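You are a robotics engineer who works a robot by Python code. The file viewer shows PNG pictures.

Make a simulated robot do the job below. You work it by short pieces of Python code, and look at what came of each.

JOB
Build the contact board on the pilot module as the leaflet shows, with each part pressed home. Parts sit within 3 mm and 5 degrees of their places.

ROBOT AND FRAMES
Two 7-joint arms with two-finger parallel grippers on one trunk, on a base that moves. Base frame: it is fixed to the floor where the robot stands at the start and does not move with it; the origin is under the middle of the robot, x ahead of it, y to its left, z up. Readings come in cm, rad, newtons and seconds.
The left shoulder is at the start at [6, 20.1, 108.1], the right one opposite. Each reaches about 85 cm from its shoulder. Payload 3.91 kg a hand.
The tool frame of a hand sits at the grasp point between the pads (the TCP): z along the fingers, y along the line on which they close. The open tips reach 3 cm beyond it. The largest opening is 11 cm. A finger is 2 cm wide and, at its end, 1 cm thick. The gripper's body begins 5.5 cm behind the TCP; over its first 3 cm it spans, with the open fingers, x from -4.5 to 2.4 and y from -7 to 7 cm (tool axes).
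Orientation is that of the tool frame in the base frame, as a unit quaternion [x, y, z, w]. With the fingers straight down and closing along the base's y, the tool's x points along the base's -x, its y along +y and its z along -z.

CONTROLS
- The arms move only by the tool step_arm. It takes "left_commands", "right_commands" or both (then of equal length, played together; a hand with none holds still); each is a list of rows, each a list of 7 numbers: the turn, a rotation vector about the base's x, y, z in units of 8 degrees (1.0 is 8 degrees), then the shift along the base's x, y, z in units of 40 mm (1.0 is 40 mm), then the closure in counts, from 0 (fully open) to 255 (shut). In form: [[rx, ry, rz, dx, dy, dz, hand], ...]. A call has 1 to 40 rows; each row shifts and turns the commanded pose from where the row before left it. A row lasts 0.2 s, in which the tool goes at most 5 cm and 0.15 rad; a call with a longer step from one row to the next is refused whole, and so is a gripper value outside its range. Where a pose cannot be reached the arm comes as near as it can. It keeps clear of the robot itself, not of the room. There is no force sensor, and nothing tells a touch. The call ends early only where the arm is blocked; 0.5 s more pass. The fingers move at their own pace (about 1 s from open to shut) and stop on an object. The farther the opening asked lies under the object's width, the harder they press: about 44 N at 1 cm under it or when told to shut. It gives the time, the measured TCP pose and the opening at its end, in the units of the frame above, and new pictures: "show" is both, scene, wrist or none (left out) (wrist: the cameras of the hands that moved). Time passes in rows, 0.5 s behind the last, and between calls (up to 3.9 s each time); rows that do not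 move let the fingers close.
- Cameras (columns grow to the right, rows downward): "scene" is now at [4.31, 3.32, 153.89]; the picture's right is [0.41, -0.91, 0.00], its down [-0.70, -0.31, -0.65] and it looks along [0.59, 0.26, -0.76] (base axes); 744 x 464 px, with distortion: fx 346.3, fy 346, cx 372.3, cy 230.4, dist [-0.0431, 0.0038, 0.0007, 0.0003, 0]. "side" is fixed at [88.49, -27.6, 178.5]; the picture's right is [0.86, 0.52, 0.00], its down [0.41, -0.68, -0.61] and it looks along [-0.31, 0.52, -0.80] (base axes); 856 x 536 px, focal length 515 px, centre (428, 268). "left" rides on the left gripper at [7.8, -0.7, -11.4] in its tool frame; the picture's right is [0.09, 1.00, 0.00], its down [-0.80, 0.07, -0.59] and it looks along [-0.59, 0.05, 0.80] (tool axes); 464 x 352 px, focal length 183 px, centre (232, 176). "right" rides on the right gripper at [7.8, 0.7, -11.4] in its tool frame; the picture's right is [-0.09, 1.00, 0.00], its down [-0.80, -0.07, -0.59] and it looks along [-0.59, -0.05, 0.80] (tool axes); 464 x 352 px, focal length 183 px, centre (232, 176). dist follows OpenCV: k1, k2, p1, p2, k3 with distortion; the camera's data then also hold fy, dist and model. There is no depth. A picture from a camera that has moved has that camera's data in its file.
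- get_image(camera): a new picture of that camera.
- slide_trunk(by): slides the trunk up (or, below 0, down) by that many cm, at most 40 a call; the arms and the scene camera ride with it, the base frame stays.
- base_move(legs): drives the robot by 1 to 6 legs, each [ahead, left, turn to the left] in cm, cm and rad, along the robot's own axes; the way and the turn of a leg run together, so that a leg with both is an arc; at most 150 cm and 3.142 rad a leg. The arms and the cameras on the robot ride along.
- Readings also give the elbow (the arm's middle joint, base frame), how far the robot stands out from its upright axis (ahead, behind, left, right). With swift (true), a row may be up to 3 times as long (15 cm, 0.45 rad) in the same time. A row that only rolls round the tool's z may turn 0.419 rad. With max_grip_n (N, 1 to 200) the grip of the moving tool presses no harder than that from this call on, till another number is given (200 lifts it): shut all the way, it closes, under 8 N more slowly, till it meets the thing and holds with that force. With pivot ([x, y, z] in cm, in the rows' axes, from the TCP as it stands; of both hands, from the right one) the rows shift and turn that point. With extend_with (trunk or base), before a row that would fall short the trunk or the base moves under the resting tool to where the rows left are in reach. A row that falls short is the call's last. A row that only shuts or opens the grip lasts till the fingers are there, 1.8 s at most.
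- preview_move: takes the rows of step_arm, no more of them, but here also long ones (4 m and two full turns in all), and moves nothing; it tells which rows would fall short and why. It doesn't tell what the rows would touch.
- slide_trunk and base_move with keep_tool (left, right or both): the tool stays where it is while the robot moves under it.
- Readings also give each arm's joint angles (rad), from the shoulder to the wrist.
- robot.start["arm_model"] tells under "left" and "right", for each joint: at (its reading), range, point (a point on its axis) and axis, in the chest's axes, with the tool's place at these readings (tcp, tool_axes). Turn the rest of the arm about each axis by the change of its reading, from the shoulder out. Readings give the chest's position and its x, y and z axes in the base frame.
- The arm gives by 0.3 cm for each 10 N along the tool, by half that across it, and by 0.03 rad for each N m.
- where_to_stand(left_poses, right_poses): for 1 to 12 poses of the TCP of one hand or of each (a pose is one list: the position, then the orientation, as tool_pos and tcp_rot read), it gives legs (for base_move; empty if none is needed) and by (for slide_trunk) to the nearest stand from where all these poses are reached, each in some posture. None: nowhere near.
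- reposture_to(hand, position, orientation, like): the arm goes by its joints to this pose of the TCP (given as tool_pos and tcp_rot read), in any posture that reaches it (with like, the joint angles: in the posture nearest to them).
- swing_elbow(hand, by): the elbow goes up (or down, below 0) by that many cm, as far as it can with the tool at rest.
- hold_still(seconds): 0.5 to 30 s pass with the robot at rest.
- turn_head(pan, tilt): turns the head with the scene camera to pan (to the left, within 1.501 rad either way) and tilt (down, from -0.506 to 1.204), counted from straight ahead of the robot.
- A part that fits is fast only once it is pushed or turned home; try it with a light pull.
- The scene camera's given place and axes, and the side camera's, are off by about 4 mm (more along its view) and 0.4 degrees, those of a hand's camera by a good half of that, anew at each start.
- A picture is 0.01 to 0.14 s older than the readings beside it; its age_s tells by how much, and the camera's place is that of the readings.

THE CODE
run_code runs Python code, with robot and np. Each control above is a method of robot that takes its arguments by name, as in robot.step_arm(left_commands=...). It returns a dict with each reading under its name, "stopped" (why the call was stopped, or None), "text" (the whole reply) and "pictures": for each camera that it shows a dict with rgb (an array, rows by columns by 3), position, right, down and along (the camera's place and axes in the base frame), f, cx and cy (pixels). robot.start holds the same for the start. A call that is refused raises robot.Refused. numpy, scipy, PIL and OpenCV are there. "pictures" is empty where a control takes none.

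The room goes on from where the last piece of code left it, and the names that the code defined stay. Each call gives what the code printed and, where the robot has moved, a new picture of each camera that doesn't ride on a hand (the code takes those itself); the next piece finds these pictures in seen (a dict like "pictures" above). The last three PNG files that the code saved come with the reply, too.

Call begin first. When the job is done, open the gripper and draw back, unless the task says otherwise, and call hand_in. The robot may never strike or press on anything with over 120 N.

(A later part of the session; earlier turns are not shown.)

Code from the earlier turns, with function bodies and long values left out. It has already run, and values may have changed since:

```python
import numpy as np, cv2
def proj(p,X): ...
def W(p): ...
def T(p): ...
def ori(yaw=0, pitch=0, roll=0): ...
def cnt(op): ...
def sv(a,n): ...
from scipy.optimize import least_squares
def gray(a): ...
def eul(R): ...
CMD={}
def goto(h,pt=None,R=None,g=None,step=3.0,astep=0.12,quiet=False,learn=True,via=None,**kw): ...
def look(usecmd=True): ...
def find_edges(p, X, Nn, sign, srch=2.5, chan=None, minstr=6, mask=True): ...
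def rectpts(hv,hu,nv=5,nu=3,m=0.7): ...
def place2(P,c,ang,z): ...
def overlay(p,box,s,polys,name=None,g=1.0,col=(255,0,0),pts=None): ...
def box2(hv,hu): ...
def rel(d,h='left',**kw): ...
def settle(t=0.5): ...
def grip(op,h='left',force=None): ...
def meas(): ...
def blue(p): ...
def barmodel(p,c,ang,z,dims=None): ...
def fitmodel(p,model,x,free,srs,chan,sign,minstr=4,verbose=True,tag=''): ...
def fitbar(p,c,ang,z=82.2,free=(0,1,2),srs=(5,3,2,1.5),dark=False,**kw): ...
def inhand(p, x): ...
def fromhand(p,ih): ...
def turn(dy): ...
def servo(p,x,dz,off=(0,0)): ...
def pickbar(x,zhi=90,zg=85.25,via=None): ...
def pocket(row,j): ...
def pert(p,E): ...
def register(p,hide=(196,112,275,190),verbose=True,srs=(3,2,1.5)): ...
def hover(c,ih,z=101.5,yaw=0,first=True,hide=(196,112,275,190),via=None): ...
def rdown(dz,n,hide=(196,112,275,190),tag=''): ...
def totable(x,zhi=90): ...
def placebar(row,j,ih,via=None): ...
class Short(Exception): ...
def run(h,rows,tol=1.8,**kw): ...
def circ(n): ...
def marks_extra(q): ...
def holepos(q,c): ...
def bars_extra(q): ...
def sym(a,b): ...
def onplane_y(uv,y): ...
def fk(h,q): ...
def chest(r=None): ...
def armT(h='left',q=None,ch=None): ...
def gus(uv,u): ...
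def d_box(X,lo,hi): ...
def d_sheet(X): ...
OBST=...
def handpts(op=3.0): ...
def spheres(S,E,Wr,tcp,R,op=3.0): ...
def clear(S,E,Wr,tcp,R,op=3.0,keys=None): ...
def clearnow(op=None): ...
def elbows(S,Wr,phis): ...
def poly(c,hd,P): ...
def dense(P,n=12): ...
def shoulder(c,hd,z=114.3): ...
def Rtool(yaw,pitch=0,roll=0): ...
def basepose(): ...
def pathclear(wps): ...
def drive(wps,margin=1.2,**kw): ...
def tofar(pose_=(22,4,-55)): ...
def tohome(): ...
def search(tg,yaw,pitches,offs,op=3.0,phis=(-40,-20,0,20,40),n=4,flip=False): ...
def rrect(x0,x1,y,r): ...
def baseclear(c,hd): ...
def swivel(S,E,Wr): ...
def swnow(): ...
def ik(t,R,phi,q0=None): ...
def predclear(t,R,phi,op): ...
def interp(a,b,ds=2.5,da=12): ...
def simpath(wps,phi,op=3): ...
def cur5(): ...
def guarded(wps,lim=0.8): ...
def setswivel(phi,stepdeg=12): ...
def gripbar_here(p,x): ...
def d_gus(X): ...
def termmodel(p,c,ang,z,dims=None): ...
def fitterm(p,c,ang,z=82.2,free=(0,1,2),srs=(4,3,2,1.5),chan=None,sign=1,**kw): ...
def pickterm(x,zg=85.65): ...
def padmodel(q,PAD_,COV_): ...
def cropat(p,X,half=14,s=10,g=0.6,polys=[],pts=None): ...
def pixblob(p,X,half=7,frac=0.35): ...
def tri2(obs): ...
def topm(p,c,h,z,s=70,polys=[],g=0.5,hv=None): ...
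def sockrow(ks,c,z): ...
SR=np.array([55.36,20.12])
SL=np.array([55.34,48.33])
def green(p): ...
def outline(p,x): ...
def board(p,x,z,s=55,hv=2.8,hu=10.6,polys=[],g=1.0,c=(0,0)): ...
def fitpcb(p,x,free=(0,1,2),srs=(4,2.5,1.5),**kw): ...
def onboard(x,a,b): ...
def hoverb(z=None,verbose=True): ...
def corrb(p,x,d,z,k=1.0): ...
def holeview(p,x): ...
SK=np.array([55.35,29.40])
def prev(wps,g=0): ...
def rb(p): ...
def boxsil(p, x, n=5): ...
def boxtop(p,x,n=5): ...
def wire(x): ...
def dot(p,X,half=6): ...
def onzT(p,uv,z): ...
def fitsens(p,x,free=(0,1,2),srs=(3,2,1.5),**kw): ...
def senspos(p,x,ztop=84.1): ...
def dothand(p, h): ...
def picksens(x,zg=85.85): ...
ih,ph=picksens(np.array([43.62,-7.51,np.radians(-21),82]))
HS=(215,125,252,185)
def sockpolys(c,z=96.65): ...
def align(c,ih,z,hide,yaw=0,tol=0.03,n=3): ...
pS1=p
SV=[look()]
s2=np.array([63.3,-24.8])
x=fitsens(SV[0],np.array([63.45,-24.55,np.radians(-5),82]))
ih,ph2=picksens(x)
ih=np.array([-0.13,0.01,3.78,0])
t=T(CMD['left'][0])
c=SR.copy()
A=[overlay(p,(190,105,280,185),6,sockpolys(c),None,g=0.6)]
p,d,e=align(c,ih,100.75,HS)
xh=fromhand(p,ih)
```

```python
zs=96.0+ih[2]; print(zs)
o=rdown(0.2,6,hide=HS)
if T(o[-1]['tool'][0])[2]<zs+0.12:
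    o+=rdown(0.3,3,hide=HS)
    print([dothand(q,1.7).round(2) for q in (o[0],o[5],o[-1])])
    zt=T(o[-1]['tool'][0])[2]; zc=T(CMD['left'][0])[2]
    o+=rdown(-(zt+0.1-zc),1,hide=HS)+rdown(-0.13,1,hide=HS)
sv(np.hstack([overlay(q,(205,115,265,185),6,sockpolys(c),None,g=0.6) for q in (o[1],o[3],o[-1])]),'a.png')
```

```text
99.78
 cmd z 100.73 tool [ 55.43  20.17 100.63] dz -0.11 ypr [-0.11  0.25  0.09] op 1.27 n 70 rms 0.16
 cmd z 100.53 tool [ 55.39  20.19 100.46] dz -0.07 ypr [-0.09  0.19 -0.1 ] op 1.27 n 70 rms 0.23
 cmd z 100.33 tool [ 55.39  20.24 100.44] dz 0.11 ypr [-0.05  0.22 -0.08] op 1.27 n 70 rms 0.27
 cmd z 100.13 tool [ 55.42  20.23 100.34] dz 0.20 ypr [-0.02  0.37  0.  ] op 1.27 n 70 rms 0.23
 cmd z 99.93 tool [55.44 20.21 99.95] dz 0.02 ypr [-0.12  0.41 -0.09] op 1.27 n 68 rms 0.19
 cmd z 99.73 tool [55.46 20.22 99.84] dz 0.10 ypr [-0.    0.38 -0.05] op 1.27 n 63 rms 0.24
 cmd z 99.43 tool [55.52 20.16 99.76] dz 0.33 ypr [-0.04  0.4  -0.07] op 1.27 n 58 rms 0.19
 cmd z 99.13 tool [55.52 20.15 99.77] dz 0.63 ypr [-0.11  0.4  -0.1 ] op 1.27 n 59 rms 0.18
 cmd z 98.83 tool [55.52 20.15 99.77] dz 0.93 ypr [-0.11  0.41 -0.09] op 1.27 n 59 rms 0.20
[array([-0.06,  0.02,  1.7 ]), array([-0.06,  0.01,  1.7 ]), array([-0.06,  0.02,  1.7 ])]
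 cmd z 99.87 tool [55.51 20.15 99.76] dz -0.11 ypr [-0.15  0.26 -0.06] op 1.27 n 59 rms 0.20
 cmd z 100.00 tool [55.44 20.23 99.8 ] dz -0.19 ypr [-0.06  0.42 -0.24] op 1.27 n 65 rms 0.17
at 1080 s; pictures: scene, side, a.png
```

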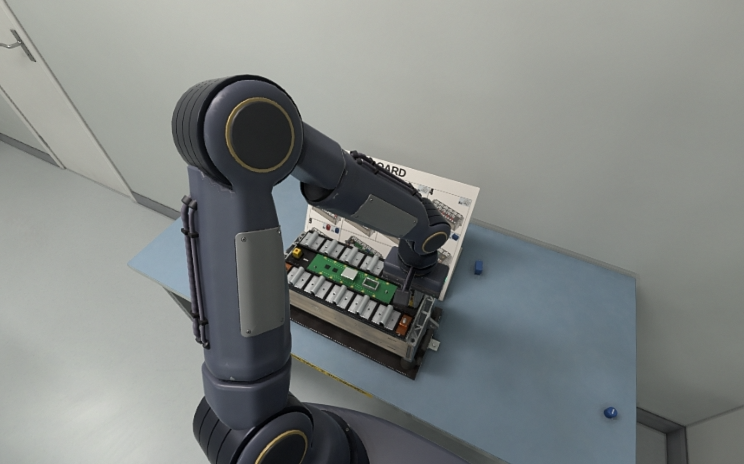

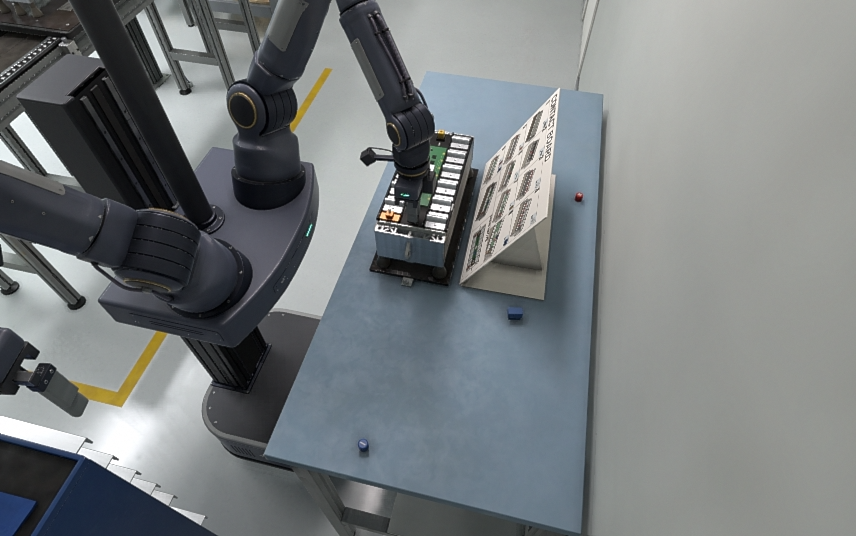

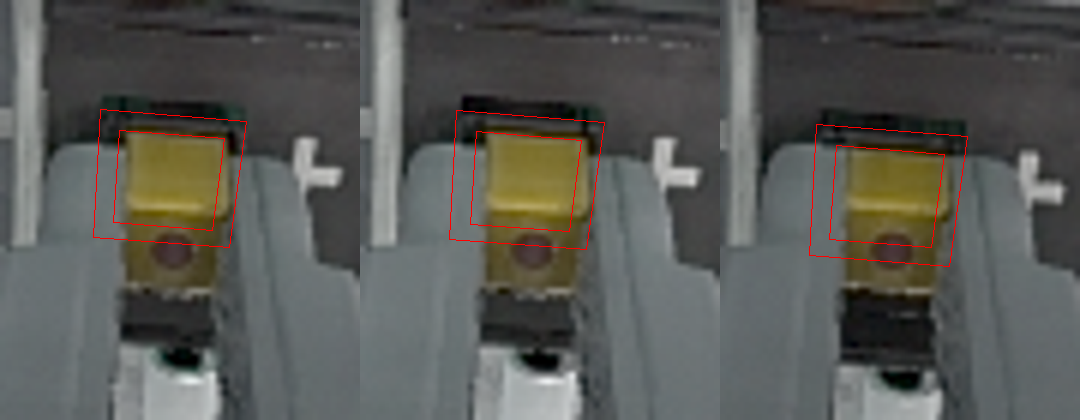

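```python
rel([0.06,-0.07,0],learn=False,quiet=True)
o=rdown(0.3,4,hide=HS)
zt=T(o[-1]['tool'][0])[2]; zc=T(CMD['left'][0])[2]
o+=rdown(-(zt+0.03-zc),1,hide=HS)
grip(2.4)
rel([0,0,2.8],step=0.8,learn=False,quiet=True); grip(6)
p=register(look(),None); x=fitsens(p,[c[0],c[1],0,96.0]); pS2=p
A=overlay(p,(180,95,290,185),6,sockpolys(c)+wire(np.r_[c,0,96.0,0.7,0.7,2.1]),None,g=0.6)
B=overlay(pS1,(180,95,290,185),6,sockpolys(SL)+wire(np.r_[SL,0,96.0,0.7,0.7,2.1]),None,g=0.6)
sv(np.hstack([A,B]),'a.png')
print(senspos(pS2,c,98.15),senspos(pS1,SL,98.15))
```

```text
cmd z 99.70 tool [55.45 20.21 99.78] dz 0.08 ypr [-0.05  0.36 -0.15] op 1.27 n 63 rms 0.20
 cmd z 99.40 tool [55.45 20.21 99.77] dz 0.37 ypr [-0.08  0.25 -0.11] op 1.27 n 61 rms 0.22
 cmd z 99.10 tool [55.44 20.21 99.78] dz 0.68 ypr [-0.08  0.36 -0.09] op 1.27 n 61 rms 0.18
 cmd z 98.80 tool [55.45 20.22 99.77] dz 0.97 ypr [-0.05  0.38 -0.17] op 1.27 n 61 rms 0.22
 cmd z 99.80 tool [55.45 20.22 99.79] dz -0.01 ypr [-0.05  0.28 -0.23] op 1.27 n 63 rms 0.22
opening 2.39
opening 5.99
register [-0.08  0.02 -0.03] [-0.02 -0.03  0.  ] n 114 rms 0.24 sd [0.01 0.01 0.03] tool [ 55.39  20.23 102.56]
 fit [55.51 20.2 ] ang 1.58 z 96.00 [0.7  0.7  2.03] n 28 rms 0.68
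[55.384 20.182 98.15 ] [55.42  48.274 98.15 ]
at 1088 s; pictures: scene, side, a.png
```

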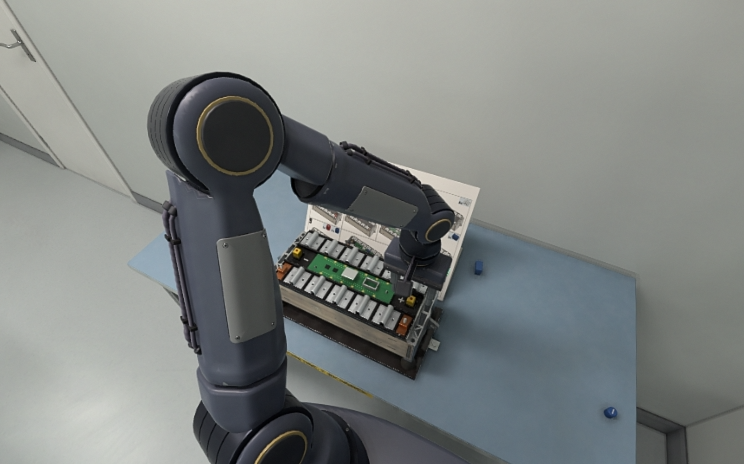

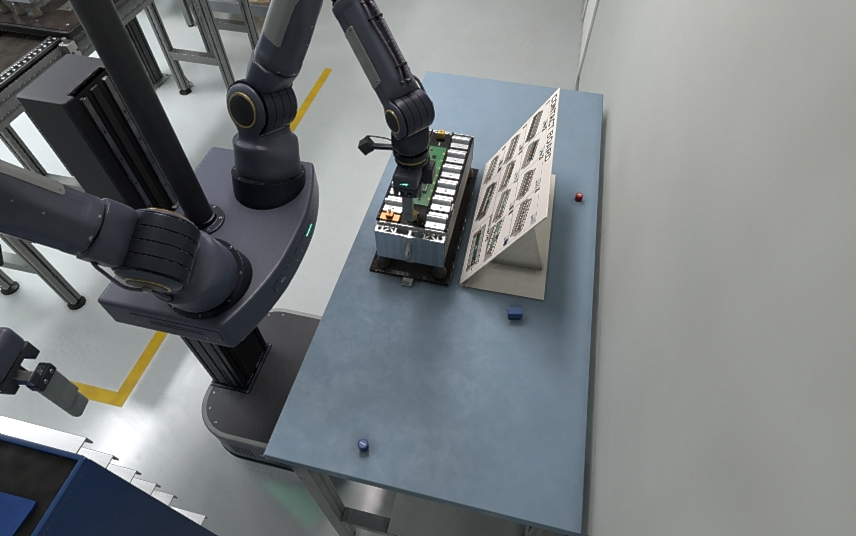

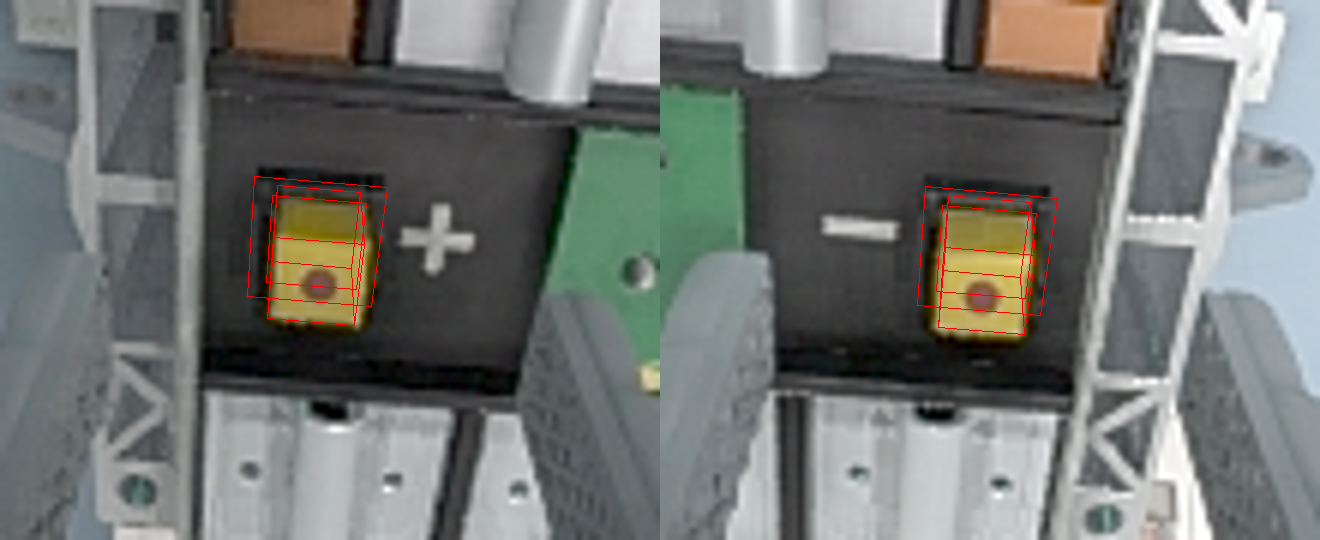

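```python
def shift(pa,pb,box):
    a=gray(pa['rgb'])[box[1]:box[3],box[0]:box[2]].astype(np.float32); b=gray(pb['rgb'])[box[1]:box[3],box[0]:box[2]].astype(np.float32)
    M=np.eye(2,3,dtype=np.float32)
    try: _,M=cv2.findTransformECC(a,b,M,cv2.MOTION_TRANSLATION,(cv2.TERM_CRITERIA_EPS|cv2.TERM_CRITERIA_COUNT,80,1e-5),None,3)
    except Exception: return np.array([np.nan,np.nan])
    return M[:,2].astype(float)
cs2=np.array([55.36,20.17]); grip(2.6)
p,d,e=align(cs2,np.array([0,0,3.8,0]),101.5,HS)
rel([0,0,99.85-T(p['tool'][0])[2]],step=0.5,learn=False,quiet=True); settle()
grip(0,force=30)
zc0=T(CMD['left'][0])[2]
o=rdown(0.45,2,hide=HS)+rdown(-0.9,1,hide=HS)+rdown(-0.06,3,hide=HS)
for q in o: print(shift(o[2],q,(260,40,360,130)).round(2),shift(o[2],q,(200,40,280,110)).round(2),dot(q,T(q['tool'][0]+q['tool'][1].apply([0,0,1.7]))).round(2))
```

```text
opening 2.62
register [-0.11  0.01 -0.04] [-0.01 -0.02 -0.04] n 89 rms 0.24 sd [0.01 0.02 0.03] tool [ 55.38  20.27 102.63]
hover corr [-0.03 -0.11] [-0.05  0.09  0.15]
register [-0.13  0.02 -0.07] [-0.02 -0.03 -0.01] n 79 rms 0.21 sd [0.01 0.02 0.03] tool [ 55.38  20.07 101.43]
hover corr [-0.03  0.09] [-0.06  0.11  0.13]
register [-0.12  0.02 -0.06] [-0.01 -0.03  0.01] n 80 rms 0.23 sd [0.01 0.02 0.03] tool [ 55.36  20.18 101.5 ]
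hover corr [-0.01 -0.02] [-0.09  0.13  0.13]
opening 1.32
 cmd z 99.43 tool [55.42 20.13 99.77] dz 0.34 ypr [0.06 0.16 0.15] op 1.32 n 56 rms 0.30
 cmd z 98.98 tool [55.42 20.13 99.77] dz 0.79 ypr [0.05 0.19 0.16] op 1.32 n 56 rms 0.25
 cmd z 99.88 tool [55.42 20.14 99.76] dz -0.12 ypr [0.06 0.19 0.08] op 1.32 n 55 rms 0.27
 cmd z 99.94 tool [55.42 20.14 99.76] dz -0.18 ypr [0.05 0.16 0.1 ] op 1.32 n 56 rms 0.33
 cmd z 100.00 tool [55.42 20.14 99.77] dz -0.23 ypr [0.08 0.14 0.12] op 1.32 n 55 rms 0.26
 cmd z 100.06 tool [55.42 20.13 99.77] dz -0.29 ypr [0.07 0.15 0.11] op 1.32 n 56 rms 0.30
[-0.01 -0.02] [0.05 0.02] [233.34 157.48]
[-0.01 -0.01] [0.02 0.02] [233.36 157.58]
[-0.  0.] [ 0. -0.] [233.02 157.57]
[-0.   -0.01] [-0.02 -0.01] [233.14 157.55]
[-0.04 -0.04] [ 0.02 -0.02] [233.05 157.53]
[-0.04 -0.02] [ 0.03 -0.01] [233.04 157.52]
at 1099 s; pictures: scene, side
```

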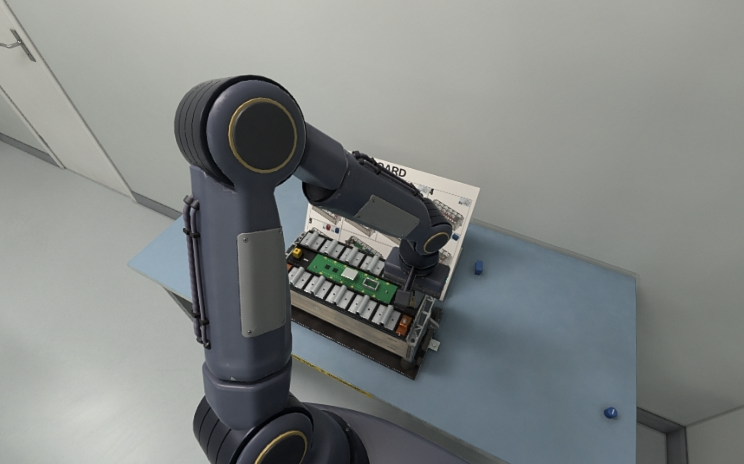

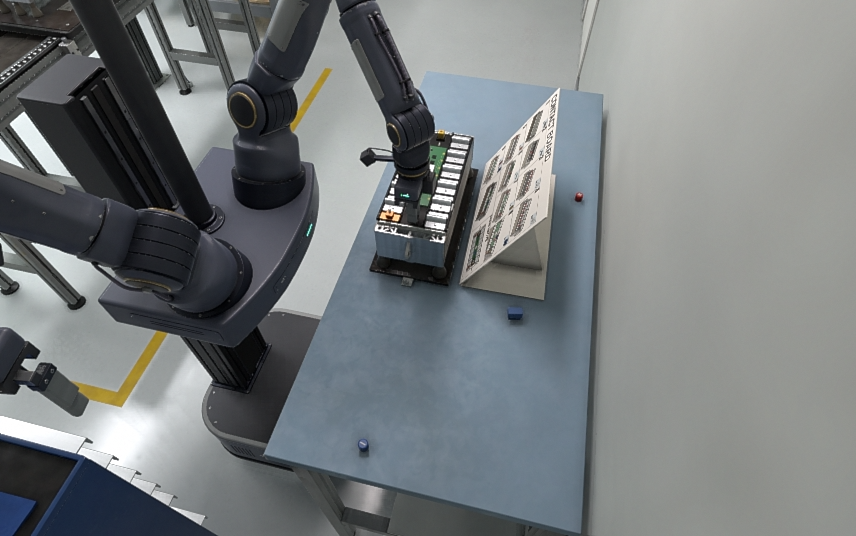

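```python
rdown(0.9,1,hide=HS); rel([0,0,0.66],learn=False,quiet=True,step=0.4)
grip(2.4); rel([0,0,3.0],step=0.8,learn=False,quiet=True); grip(6)
tofar((22,4,-55))
goto('left',[80,0,93],ori(0,0),via=[([72,-8,104],ori(-10,0))]); settle(); print(swnow(),clearnow())
GV=[look()]
for w in [(84,4,90,10,0),(78,3,90,10,0),(80,3,90,60,0)]:
    guarded([w]); settle(); GV.append(look())
g0=np.array([80.6,9.7])
sv(np.hstack([cropat(q,np.r_[g0,83.2],half=36,s=4,g=0.7) for q in GV]),'a.png')
sv(np.vstack([np.hstack([topm(q,g0,2.9,z,s=50,g=0.7) for q in GV]) for z in (84.5,82.0)]),'b.png')
```

```text
cmd z 99.16 tool [55.42 20.14 99.77] dz 0.61 ypr [0.04 0.19 0.07] op 1.32 n 56 rms 0.30
opening 2.38
opening 5.99
path clearance {'module': 4.4, 'legs': 9.4, 'stretch': 12.0, 'col': 12.8, 'cab': 10.2}
base [22.2  4.6] -54.4 {'module': 3.8, 'legs': 9.8, 'stretch': 11.7, 'col': 12.7, 'cab': 10.7} trunk 114.34
left at [80.33 -0.04 93.13] err [ 0.33 -0.04  0.13] ypr [-0. -0.  0.] op 5.99 q [ 0.43  0.53 -0.27  1.82 -0.25  0.61  0.49] elb [ 65.   8. 139.]
7.995398714579843 {'sheet': 8.7, 'gusset': 17.1, 'wall': 14.0, 'module': 12.3}
at [84  4 90 10  0] {'sheet': 5.9, 'gusset': 13.5, 'wall': 9.5, 'module': 12.2} swivel 5 q [ 0.57  0.62 -0.28  1.71 -0.16  0.59  0.48]
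at [78  3 90 10  0] {'sheet': 5.7, 'gusset': 13.4, 'wall': 11.5, 'module': 12.2} swivel 5 q [ 0.45  0.56 -0.34  1.92 -0.2   0.45  0.57]
at [80  3 90 60  0] {'sheet': 4.5, 'gusset': 12.9, 'wall': 11.9, 'module': 12.2} swivel -3 q [ 0.32  0.62 -0.54  1.84  0.1   0.5   1.18]
at 1126 s; pictures: scene, side, a.png, b.png
```

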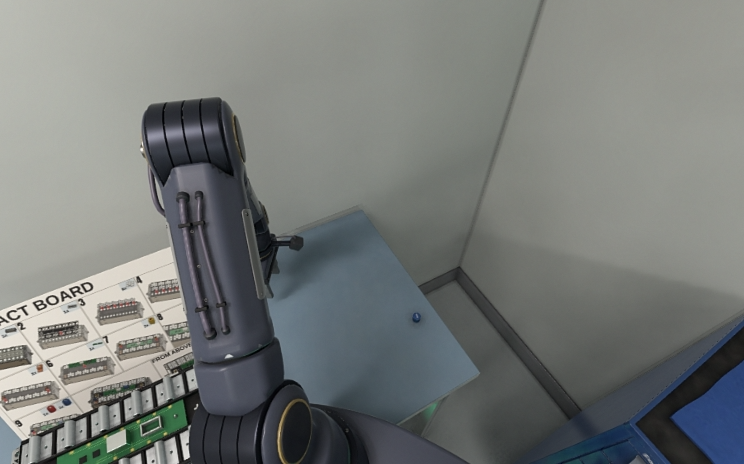

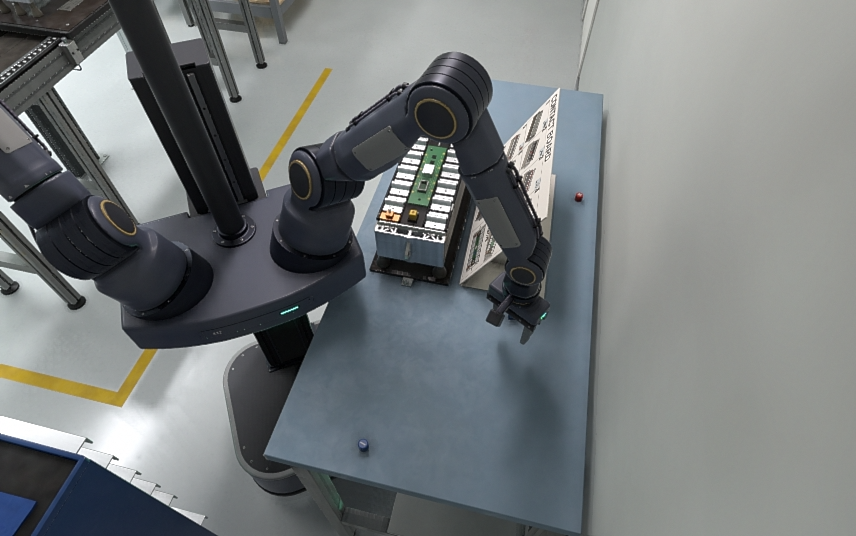

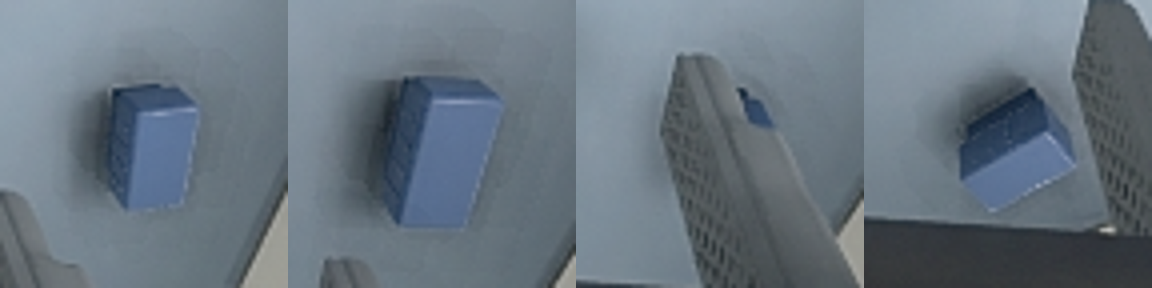

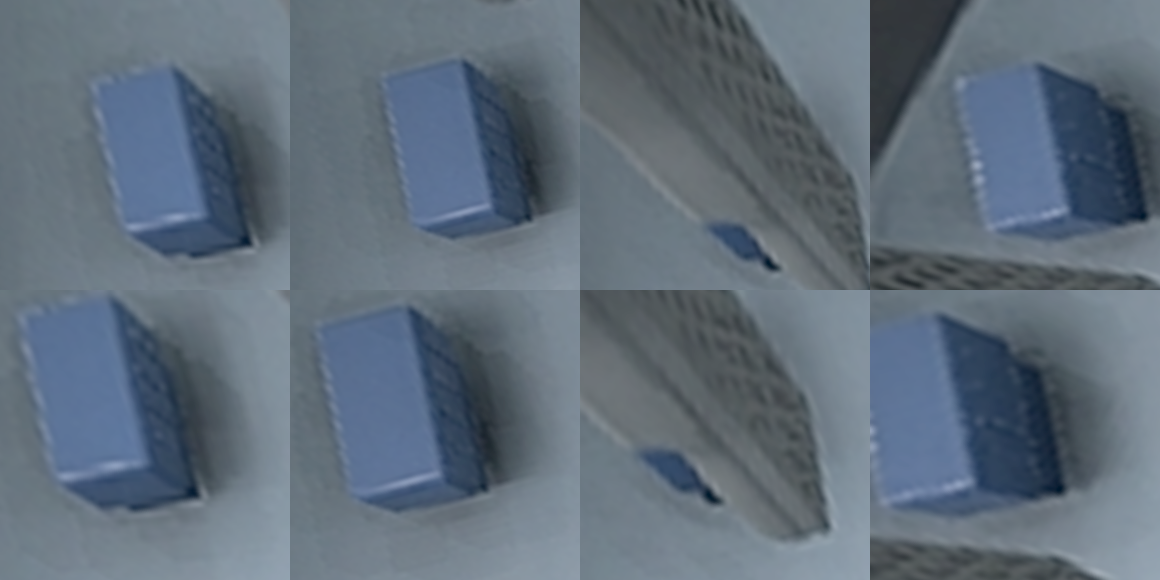

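```python
def fitmulti(ps,model,x,free,srs,chanf,sign,minstr=3):
    x=np.array(x,float); free=list(free)
    for sr in srs:
        D=[]
        for p in ps:
            X,Nw,ok=model(p,x); e=find_edges(p,X,Nw,sign,sr,chan=chanf(p),minstr=minstr); D.append((p,ok&e[2],e))
        x0=x.copy()
        def f(y):
            z=x.copy(); z[free]=y
            return np.concatenate([((proj(p,W(model(p,z)[0][ok]))-e[0][ok])*e[1][ok]).sum(1) for p,ok,e in D if ok.sum()]+[0.02*(y-x0[free])])
        so=least_squares(f,x[free],loss='soft_l1',f_scale=0.3); x[free]=so.x
    for p,ok,e in D: p['lastpts']=e[0][ok]
    print(x.round(3),'ang %.2f'%np.degrees(x[2]),'n',[int(ok.sum()) for p,ok,e in D],'rms %.2f'%np.std(so.fun)); return x
def plugtop(p,x):
    P,N=rectpts(x[4],x[5],nv=10,nu=5,m=0.8)
    X=place2(P,x[:2],x[2],x[3]+x[6]); Nw=place2(N,[0,0],x[2],0)
    return X,Nw,np.ones(len(P),bool)
def bch(p): return p['rgb'][...,2].astype(float)*2-p['rgb'][...,0].astype(float)
ps=[GV[0],GV[1],GV[3]]
xg=fitmulti(ps,plugtop,[80.45,9.85,np.radians(11),82,1.5,0.8,2.7],(0,1,2,4,5,6),(3,2,1.5),bch,-1)
def plugw(x,ht=1.05): return wire(np.r_[x[:3],x[3]+ht,x[4],x[5],x[6]-ht])+wire(np.r_[x[:4],1.25,0.65,ht])
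sv(np.vstack([np.hstack([cropat(q,np.r_[xg[:2],83.2],half=25,s=8,g=0.6,polys=pl_) for q in ps]) for pl_ in ([],plugw(xg))]),'a.png')
```

```text
[80.483  9.515  0.213 82.     1.507  0.832  2.796] ang 12.19 n [30, 29, 27] rms 0.37
at 1126 s; pictures: a.png
```

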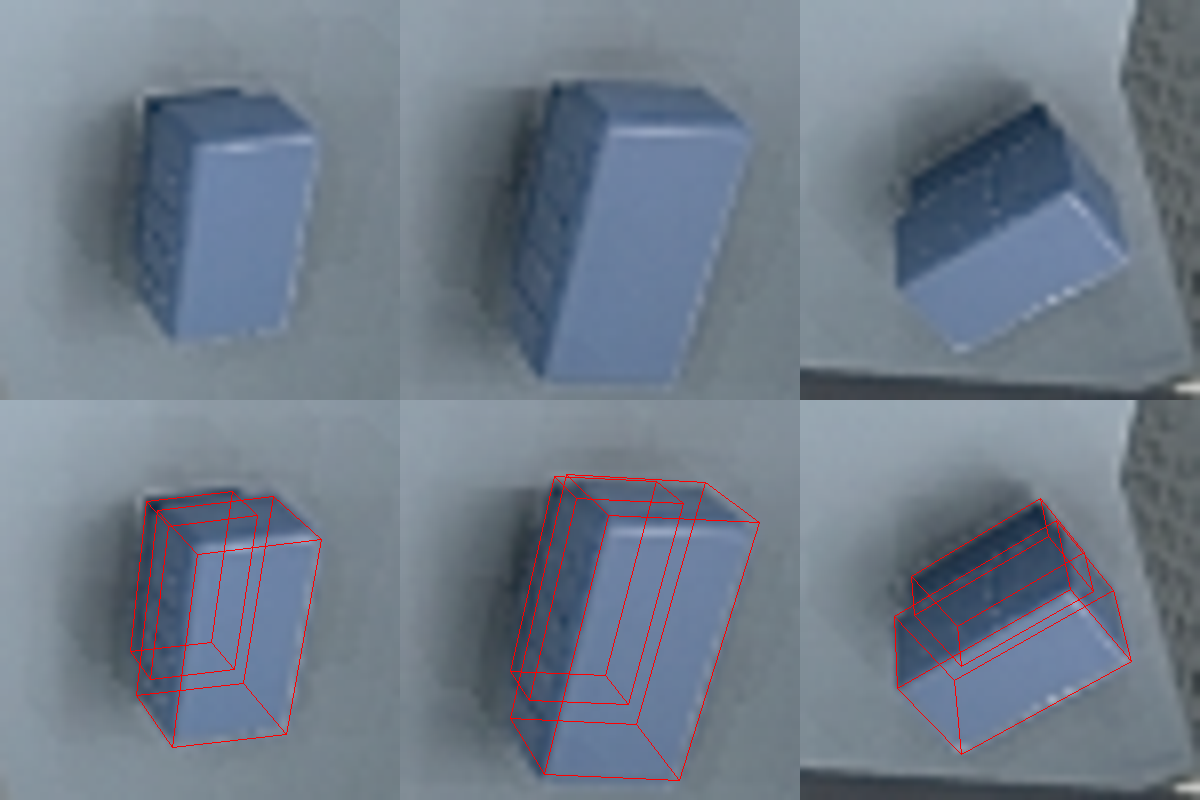

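```python
for phi in (-30,-20,-10,0):
    for z in (88.6,86.2):
        print(phi,z,{k:round(v,1) for k,v in predclear(np.array([80.5,9.5,z]),Rtool(12.2,0),phi,3.2).items()},{k:round(v,1) for k,v in predclear(np.array([80.5,9.5,z]),Rtool(102.2,0),phi,4.2).items()})
t=np.array([80.5,9.5,86.2]); R=Rtool(12.2,0); S=armT()[0][1]; Wr=t-20.5*R[:,2]; E=elbows(S,Wr,[-10])[0]
X,r=spheres(S,E,Wr,t,R,3.2); dd=OBST['sheet'](X)-r; k=np.argsort(dd)[:6]; print(np.c_[X[k],r[k],dd[k]].round(1))
```

```text
-30 88.6 {'sheet': 0.3, 'gusset': 7.4, 'wall': 12.8, 'module': 10.8} {'sheet': 0.9, 'gusset': 8.5, 'wall': 12.1, 'module': 11.4}
-30 86.2 {'sheet': 0.3, 'gusset': 7.3, 'wall': 12.8, 'module': 10.5} {'sheet': 0.7, 'gusset': 8.3, 'wall': 12.1, 'module': 11.4}
-20 88.6 {'sheet': 0.3, 'gusset': 7.4, 'wall': 12.8, 'module': 10.8} {'sheet': 0.9, 'gusset': 8.5, 'wall': 12.1, 'module': 11.4}
-20 86.2 {'sheet': 0.3, 'gusset': 7.3, 'wall': 12.8, 'module': 10.5} {'sheet': 0.7, 'gusset': 8.3, 'wall': 12.1, 'module': 11.4}
-10 88.6 {'sheet': 0.3, 'gusset': 7.4, 'wall': 12.8, 'module': 10.8} {'sheet': 0.9, 'gusset': 8.5, 'wall': 12.1, 'module': 11.4}
-10 86.2 {'sheet': 0.3, 'gusset': 7.3, 'wall': 12.8, 'module': 10.5} {'sheet': 0.7, 'gusset': 8.3, 'wall': 12.1, 'module': 11.4}
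0 88.6 {'sheet': 0.3, 'gusset': 7.4, 'wall': 12.8, 'module': 10.8} {'sheet': 0.9, 'gusset': 8.5, 'wall': 12.1, 'module': 11.4}
0 86.2 {'sheet': 0.3, 'gusset': 7.3, 'wall': 12.8, 'module': 10.5} {'sheet': 0.7, 'gusset': 8.3, 'wall': 12.1, 'module': 11.4}
[[ 77.   14.3  98.    0.2   0.3]
 [ 80.5   9.5 106.7   4.5   0.7]
 [ 76.9  14.7  94.7   0.2   1.7]
 [ 80.5   9.5 102.7   3.6   1.7]
 [ 77.   14.3  94.7   0.2   1.8]
 [ 79.7   9.2 108.6   4.    1.8]]
at 1126 s; pictures: none, as the robot has not moved
```

```python
for yaw,op in ((12.2,3.0),(102.2,4.2),(-167.8,3.0)):
    for pitch in (-25,-15,0,15,25):
        print(yaw,pitch,[round(predclear(np.array([80.5,9.5,z]),Rtool(yaw,pitch),-10,op)['sheet'],1) for z in (88.8,86.2)])
```

```text
12.2 -25 [1.6, 1.0]
12.2 -15 [0.5, 0.7]
12.2 0 [0.3, 0.3]
12.2 15 [0.2, 0.5]
12.2 25 [-0.1, 0.5]
102.2 -25 [-3.5, -3.6]
102.2 -15 [-2.6, -3.6]
102.2 0 [1.0, 0.7]
102.2 15 [3.3, 3.4]
102.2 25 [4.4, 4.5]
-167.8 -25 [0.4, 0.3]
-167.8 -15 [0.1, 0.6]
-167.8 0 [0.1, 0.7]
-167.8 15 [-0.0, 0.7]
-167.8 25 [1.3, 1.0]
at 1126 s; pictures: none, as the robot has not moved
```

```python
PIT=12
def plugtcp(x,lift=0):
    R=Rtool(np.degrees(x[2]),PIT); return np.array([x[0],x[1],x[3]+2.0+lift])-2.35*R[:,2]
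xg=np.array([80.48,9.52,np.radians(102.2),82,0.81,1.5,2.72])
grip(4.6)
t=plugtcp(xg,2.3); print(t)
prev([(80,2,90.5,102.2,PIT),tuple(t)+(102.2,PIT),tuple(plugtcp(xg))+(102.2,PIT)])
simpath([cur5(),np.array([80,2,90,102.2,PIT]),np.r_[t,102.2,PIT],np.r_[plugtcp(xg),102.2,PIT]],swnow(),4.6)
guarded([(80,2,90,102.2,PIT),np.r_[t,102.2,PIT]],lim=1.5); settle()
p=look(); xg2=fitmulti([p],plugtop,xg,(0,1,2),(3,2,1.5),bch,-1)
sv(np.hstack([cropat(p,np.r_[xg[:2],83.2],half=30,s=8,g=0.6,polys=pl_,pts=pt_) for pl_,pt_ in (([],p['lastpts']),(wire(np.r_[xg2[:3],83.0,xg2[4:6],1.72])+wire(np.r_[xg2[:4],0.65,1.25,1.0]),None))]),'a.png')
```

```text
opening 4.8
[80.583  9.042 88.599]
every row is in reach
[ 80.    2.   90.  102.2  12. ] {'sheet': 5.5, 'gusset': 13.8, 'wall': 12.1, 'module': 12.2}
[ 80.583   9.042  88.599 102.2    12.   ] {'sheet': 3.4, 'gusset': 10.3, 'wall': 11.7, 'module': 12.2}
[ 80.583   9.042  86.299 102.2    12.   ] {'sheet': 3.4, 'gusset': 10.0, 'wall': 11.7, 'module': 12.2}
at [ 80.    2.   90.  102.2  12. ] {'sheet': 5.9, 'gusset': 14.3, 'wall': 12.1, 'module': 12.3} swivel -19 q [ 0.01  0.84 -0.88  1.76  0.24  0.66  1.93]
at [ 80.6   9.   88.6 102.2  12. ] {'sheet': 3.6, 'gusset': 10.5, 'wall': 11.6, 'module': 12.3} swivel -18 q [ 0.19  0.79 -0.85  1.8   0.23  0.57  1.77]
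[80.496  9.623  1.783 82.     0.81   1.5    2.72 ] ang 102.17 n [30] rms 0.39
at 1135 s; pictures: scene, side, a.png
```

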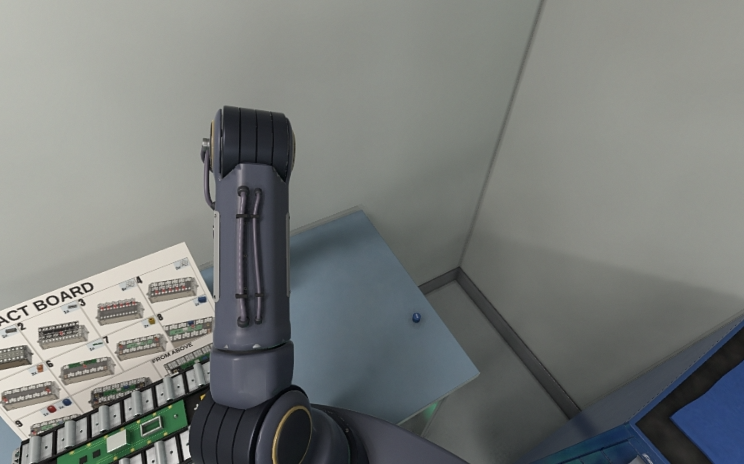

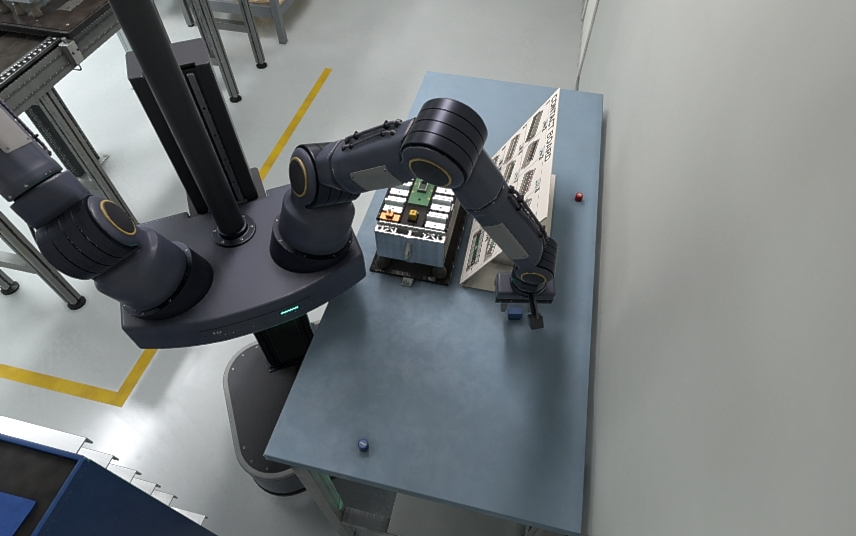

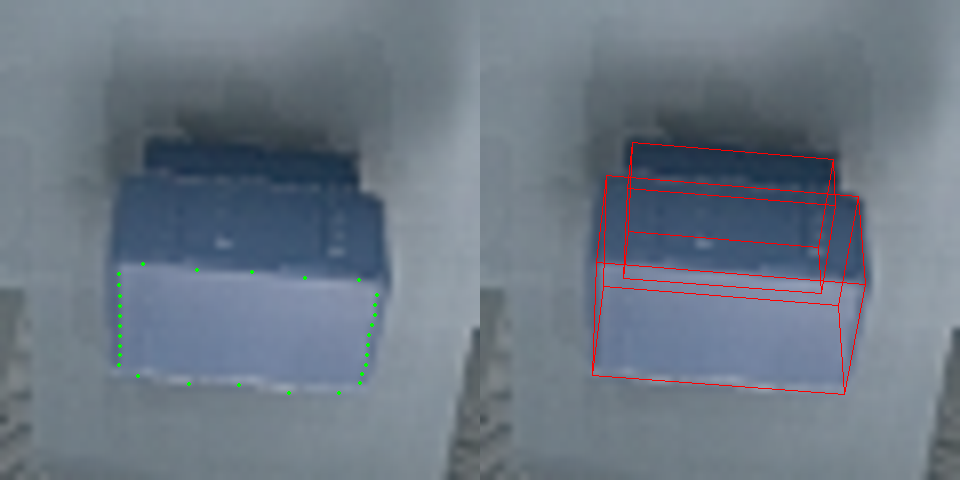

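```python
def toolT(p): return T(p['tool'][0])
def plugpolys(x): return wire(np.r_[x[:3],x[3]+1.0,x[4:6],x[6]-1.0])+wire(np.r_[x[:4],0.69,1.29,1.0])
xg=xg2
for lift in (0.9,0.0):
    dd=plugtcp(xg,lift)-toolT(p); c5=cur5(); dy=np.degrees(xg[2])-eul(p['tool'][1])[0]
    guarded([c5+np.r_[dd,dy,0]],lim=1.5); settle()
    p=look(); xg=fitmulti([p],plugtop,xg,(0,1,2),(3,2,1.5),bch,-1); print(inhand(p,xg),eul(p['tool'][1]))
p0=p
r=grip(0,force=35); assert 2.6<r['left_opening']<3.2
p1=look(); xg1=fitmulti([p1],plugtop,xg,(0,1,2),(3,2,1.5),bch,-1); ihg=inhand(p1,xg1); EG=eul(p1['tool'][1]); print(ihg,EG)
guarded([cur5()+[0,-1.5,3,0,0]],lim=1.5); settle()
p2=look(); xh=np.r_[fromhand(p2,ihg),xg[4:]]; xg2=fitmulti([p2],plugtop,xh,(0,1,2),(3,2,1.5),bch,-1); print(inhand(p2,xg2))
sv(np.vstack([np.hstack([overlay(q,(200,120,270,185),6,plugpolys(x_) if k else [],None,g=0.7) for q,x_ in ((p0,xg),(p1,xg1),(p2,xh))]) for k in (0,1)]),'a.png')
```

```text
at [ 80.6   9.2  87.2 102.4  12. ] {'sheet': 3.3, 'gusset': 10.0, 'wall': 11.6, 'module': 12.3} swivel -19 q [ 0.22  0.83 -0.82  1.78  0.25  0.55  1.77]
[80.459  9.663  1.792 82.     0.81   1.5    2.72 ] ang 102.65 n [30] rms 0.33
[-0.615  0.019  5.187  0.082] [102.566  12.154   0.002]
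at [ 80.6   9.2  86.3 102.5  12. ] {'sheet': 3.4, 'gusset': 9.9, 'wall': 11.6, 'module': 12.3} swivel -19 q [ 0.24  0.85 -0.81  1.78  0.26  0.53  1.76]
[80.416  9.609  1.778 82.     0.81   1.5    2.72 ] ang 101.85 n [30] rms 0.39
[-0.455  0.079  4.257 -0.676] [102.523  12.12    0.021]
opening 3.07
[80.215  9.673  1.814 82.     0.81   1.5    2.72 ] ang 103.96 n [18] rms 0.24
[-0.382  0.313  4.293  1.424] [102.536  12.097  -0.111]
at [ 80.6   7.7  89.3 102.5  12. ] {'sheet': 4.1, 'gusset': 10.8, 'wall': 11.6, 'module': 12.1} swivel -18 q [ 0.16  0.78 -0.84  1.79  0.2   0.6   1.84]
[80.118  8.086  1.739 84.971  0.81   1.5    2.72 ] ang 99.62 n [18] rms 0.42
[-0.37   0.371  4.296 -2.831]
at 1141 s; pictures: scene, side, a.png
```

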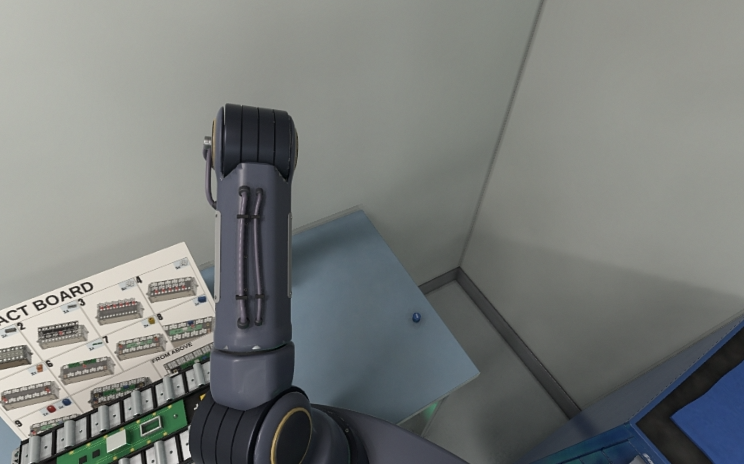

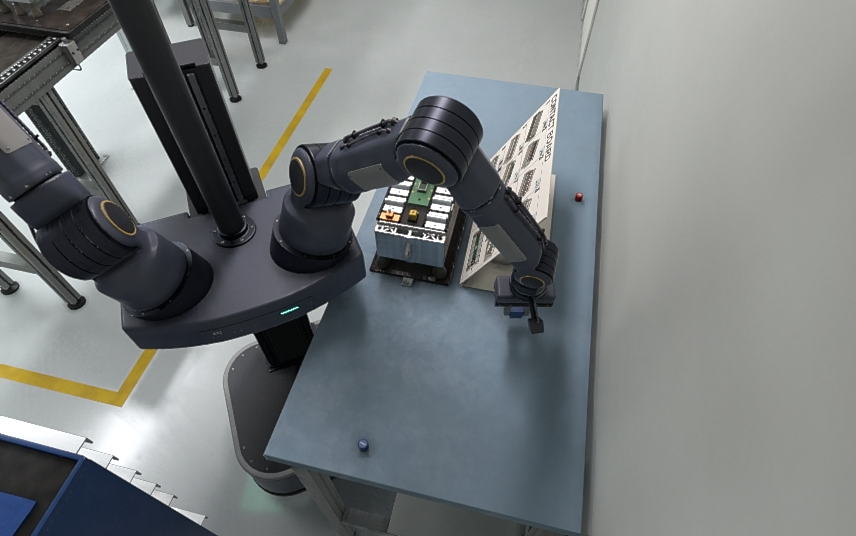

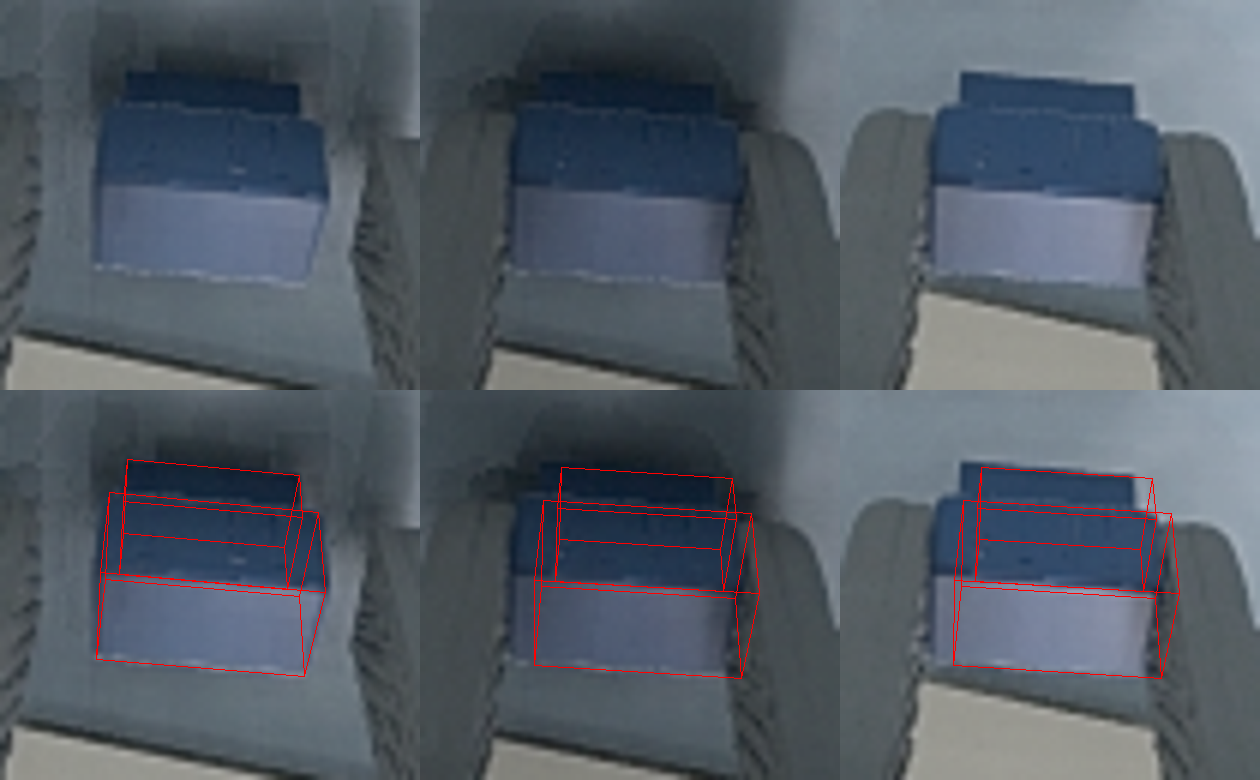

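```python
ihg=np.array([-0.45,-0.015,4.28,0]); PIT=12.1; pG=p2
guarded([(80,-2,93,102,PIT)],lim=1.5)
goto('left',[76,-8,100],ori(20,PIT)); 
cb,hd=basepose(); q=poly(cb,hd,[(39,20)])[0]
goto('left',[q[0],q[1],106],ori(hd,PIT)); print(swnow())
drive([(15,8,hd),(15,8,0)]); print(cur5(),swnow())
def plugat(p): return np.r_[fromhand(p,ihg),0.81,1.58,2.72]
HG=(205,125,265,185)
R=Rtool(0,PIT); tg=np.r_[SK,96.67]-R@np.array([-ihg[0],ihg[1],ihg[2]]); print('seated tcp',tg)
goto('left',tg+[0,0,3],ori(0,PIT),via=[(tg+[0,0,5],ori(0,PIT))]); settle()
p=register(look(),HG); x=plugat(p); print(x,eul(p['tool'][1]))
skp=[place2(box2(1,1.6),SK,0,97.62),place2(box2(.72,1.32),SK,0,97.62)]
sv(np.hstack([overlay(p,(190,95,280,185),6,pl_,None,g=0.8) for pl_ in ([],skp+plugpolys(x))]),'a.png')
```

```text
at [ 80.   -2.   93.  102.   12.1] {'sheet': 6.5, 'gusset': 13.4, 'wall': 11.9, 'module': 12.1} swivel -18 q [-0.1   0.82 -0.9   1.71  0.2   0.78  2.04]
left at [ 76.04  -8.11 100.05] err [ 0.04 -0.11  0.05] ypr [19.8 12.   0. ] op 3.07 q [-0.3   0.5  -0.74  1.93 -0.3   0.6   1.19] elb [ 55.   2. 144.]
left at [ 61.23 -15.57 106.07] err [ 0.05 -0.07  0.07] ypr [-54.3  11.9   0.1] op 3.07 q [-0.48  0.22 -0.39  2.15 -0.47  0.67  0.42] elb [ 52.  11. 146.]
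16.40152664960871
path clearance {'module': 3.8, 'legs': 9.8, 'stretch': 11.7, 'col': 12.7, 'cab': 10.7}
base [15.1  8.1] 1.4 {'module': 14.9, 'legs': 11.4, 'stretch': 24.2, 'col': 31.8, 'cab': 21.2} trunk 114.27
[ 53.741  29.412 105.946   1.488  11.917] 16.402393770984006
seated tcp [ 54.893  29.415 100.949]
left at [ 54.79  29.43 103.99] err [-0.1   0.02  0.04] ypr [-0.1 11.9  0.1] op 3.07 q [-0.44  0.29 -0.39  2.14 -0.45  0.59  0.37] elb [ 29.  36. 146.]
register [-0.14 -0.   -0.07] [ 0.02 -0.09 -0.01] n 143 rms 0.26 sd [0.02 0.01 0.02] tool [ 54.72  29.4  103.86]
[55.165 29.385 -0.    99.58   0.81   1.58   2.72 ] [-0.011 11.976  0.019]
at 1158 s; pictures: scene, side, a.png
```

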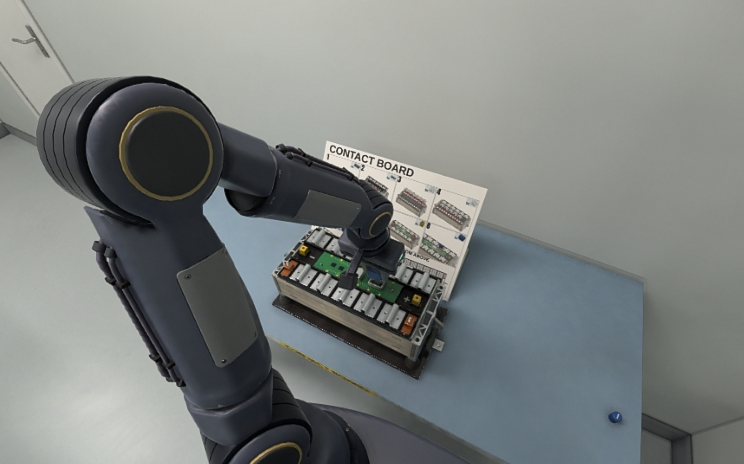

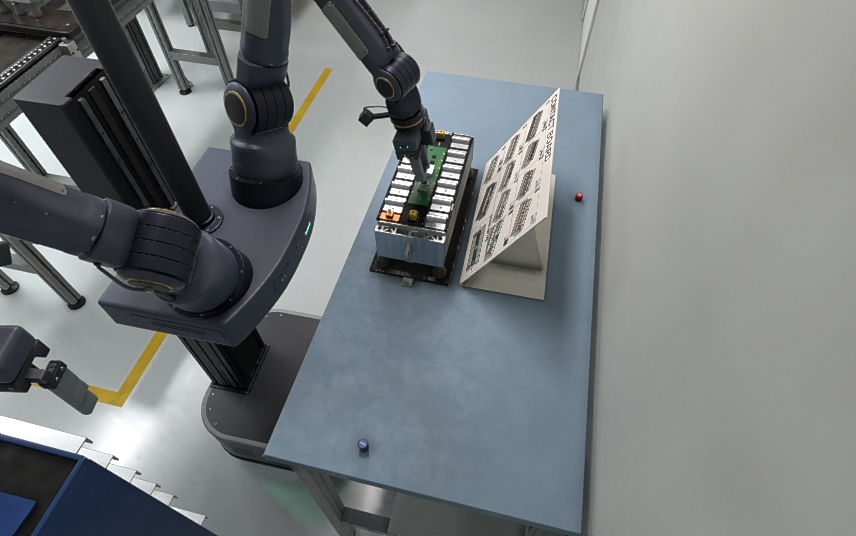

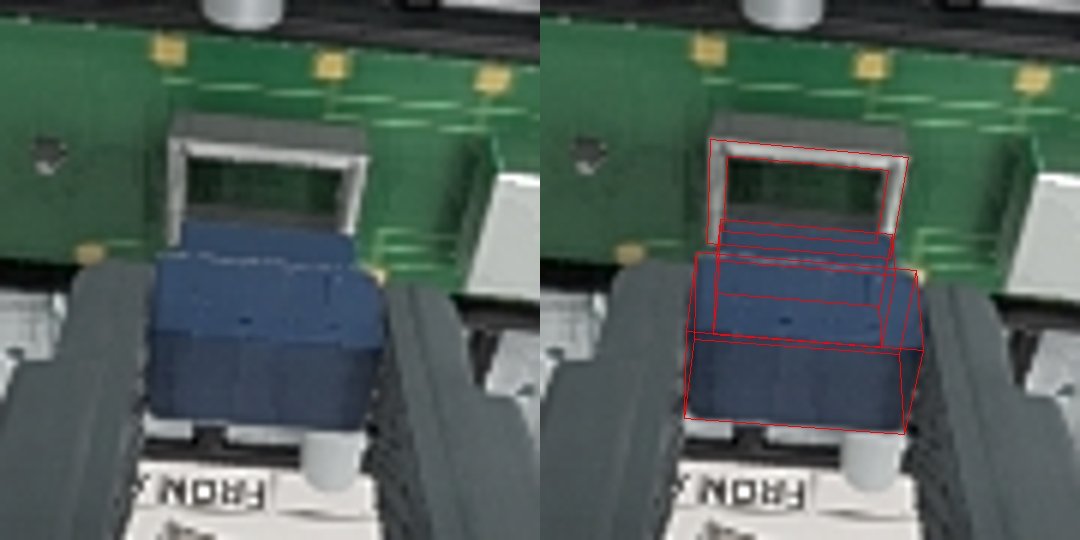

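```python
def aligng(z,n=3,tol=0.025,tgt=None):
    tgt=SK if tgt is None else tgt
    for i in range(n+1):
        p=register(look(usecmd=False),HG,verbose=False); x=plugat(p); d=np.r_[tgt-x[:2],z-x[3]]; e=eul(p['tool'][1]); print('plug',x[:4].round(2),'corr',d.round(2),'ypr',e.round(2))
        if i==n or (np.abs(d[:2]).max()<tol and abs(d[2])<0.1): break
        k=1 if i==0 else 0.7
        goto('left',T(CMD['left'][0])+d*k,turn(-e[0]*0.5),step=0.6,quiet=True,learn=False); settle()
    return p,x
p,x=aligng(98.3,1); p,x=aligng(97.85)
sv(np.hstack([overlay(p,(200,115,270,185),8,pl_,None,g=0.7) for pl_ in ([],skp+[plugpolys(x)[6]])]),'a.png')
```

```text
plug [55.17 29.38 -0.   99.58] corr [ 0.18  0.02 -1.28] ypr [-0.01 11.98  0.02]
plug [55.5  29.33 -0.   98.25] corr [-0.15  0.07  0.05] ypr [-0.02 11.95  0.03]
plug [55.5  29.33 -0.   98.25] corr [-0.15  0.07 -0.4 ] ypr [-0.02 11.95  0.03]
plug [55.31 29.5  -0.   97.92] corr [ 0.04 -0.1  -0.07] ypr [-0.01 11.94  0.1 ]
plug [55.39 29.44 -0.   97.86] corr [-0.04 -0.04 -0.01] ypr [-0.04 11.89  0.07]
plug [55.3  29.44 -0.   97.73] corr [ 0.05 -0.04  0.12] ypr [-0.05 11.92  0.07]
at 1162 s; pictures: scene, side, a.png
```

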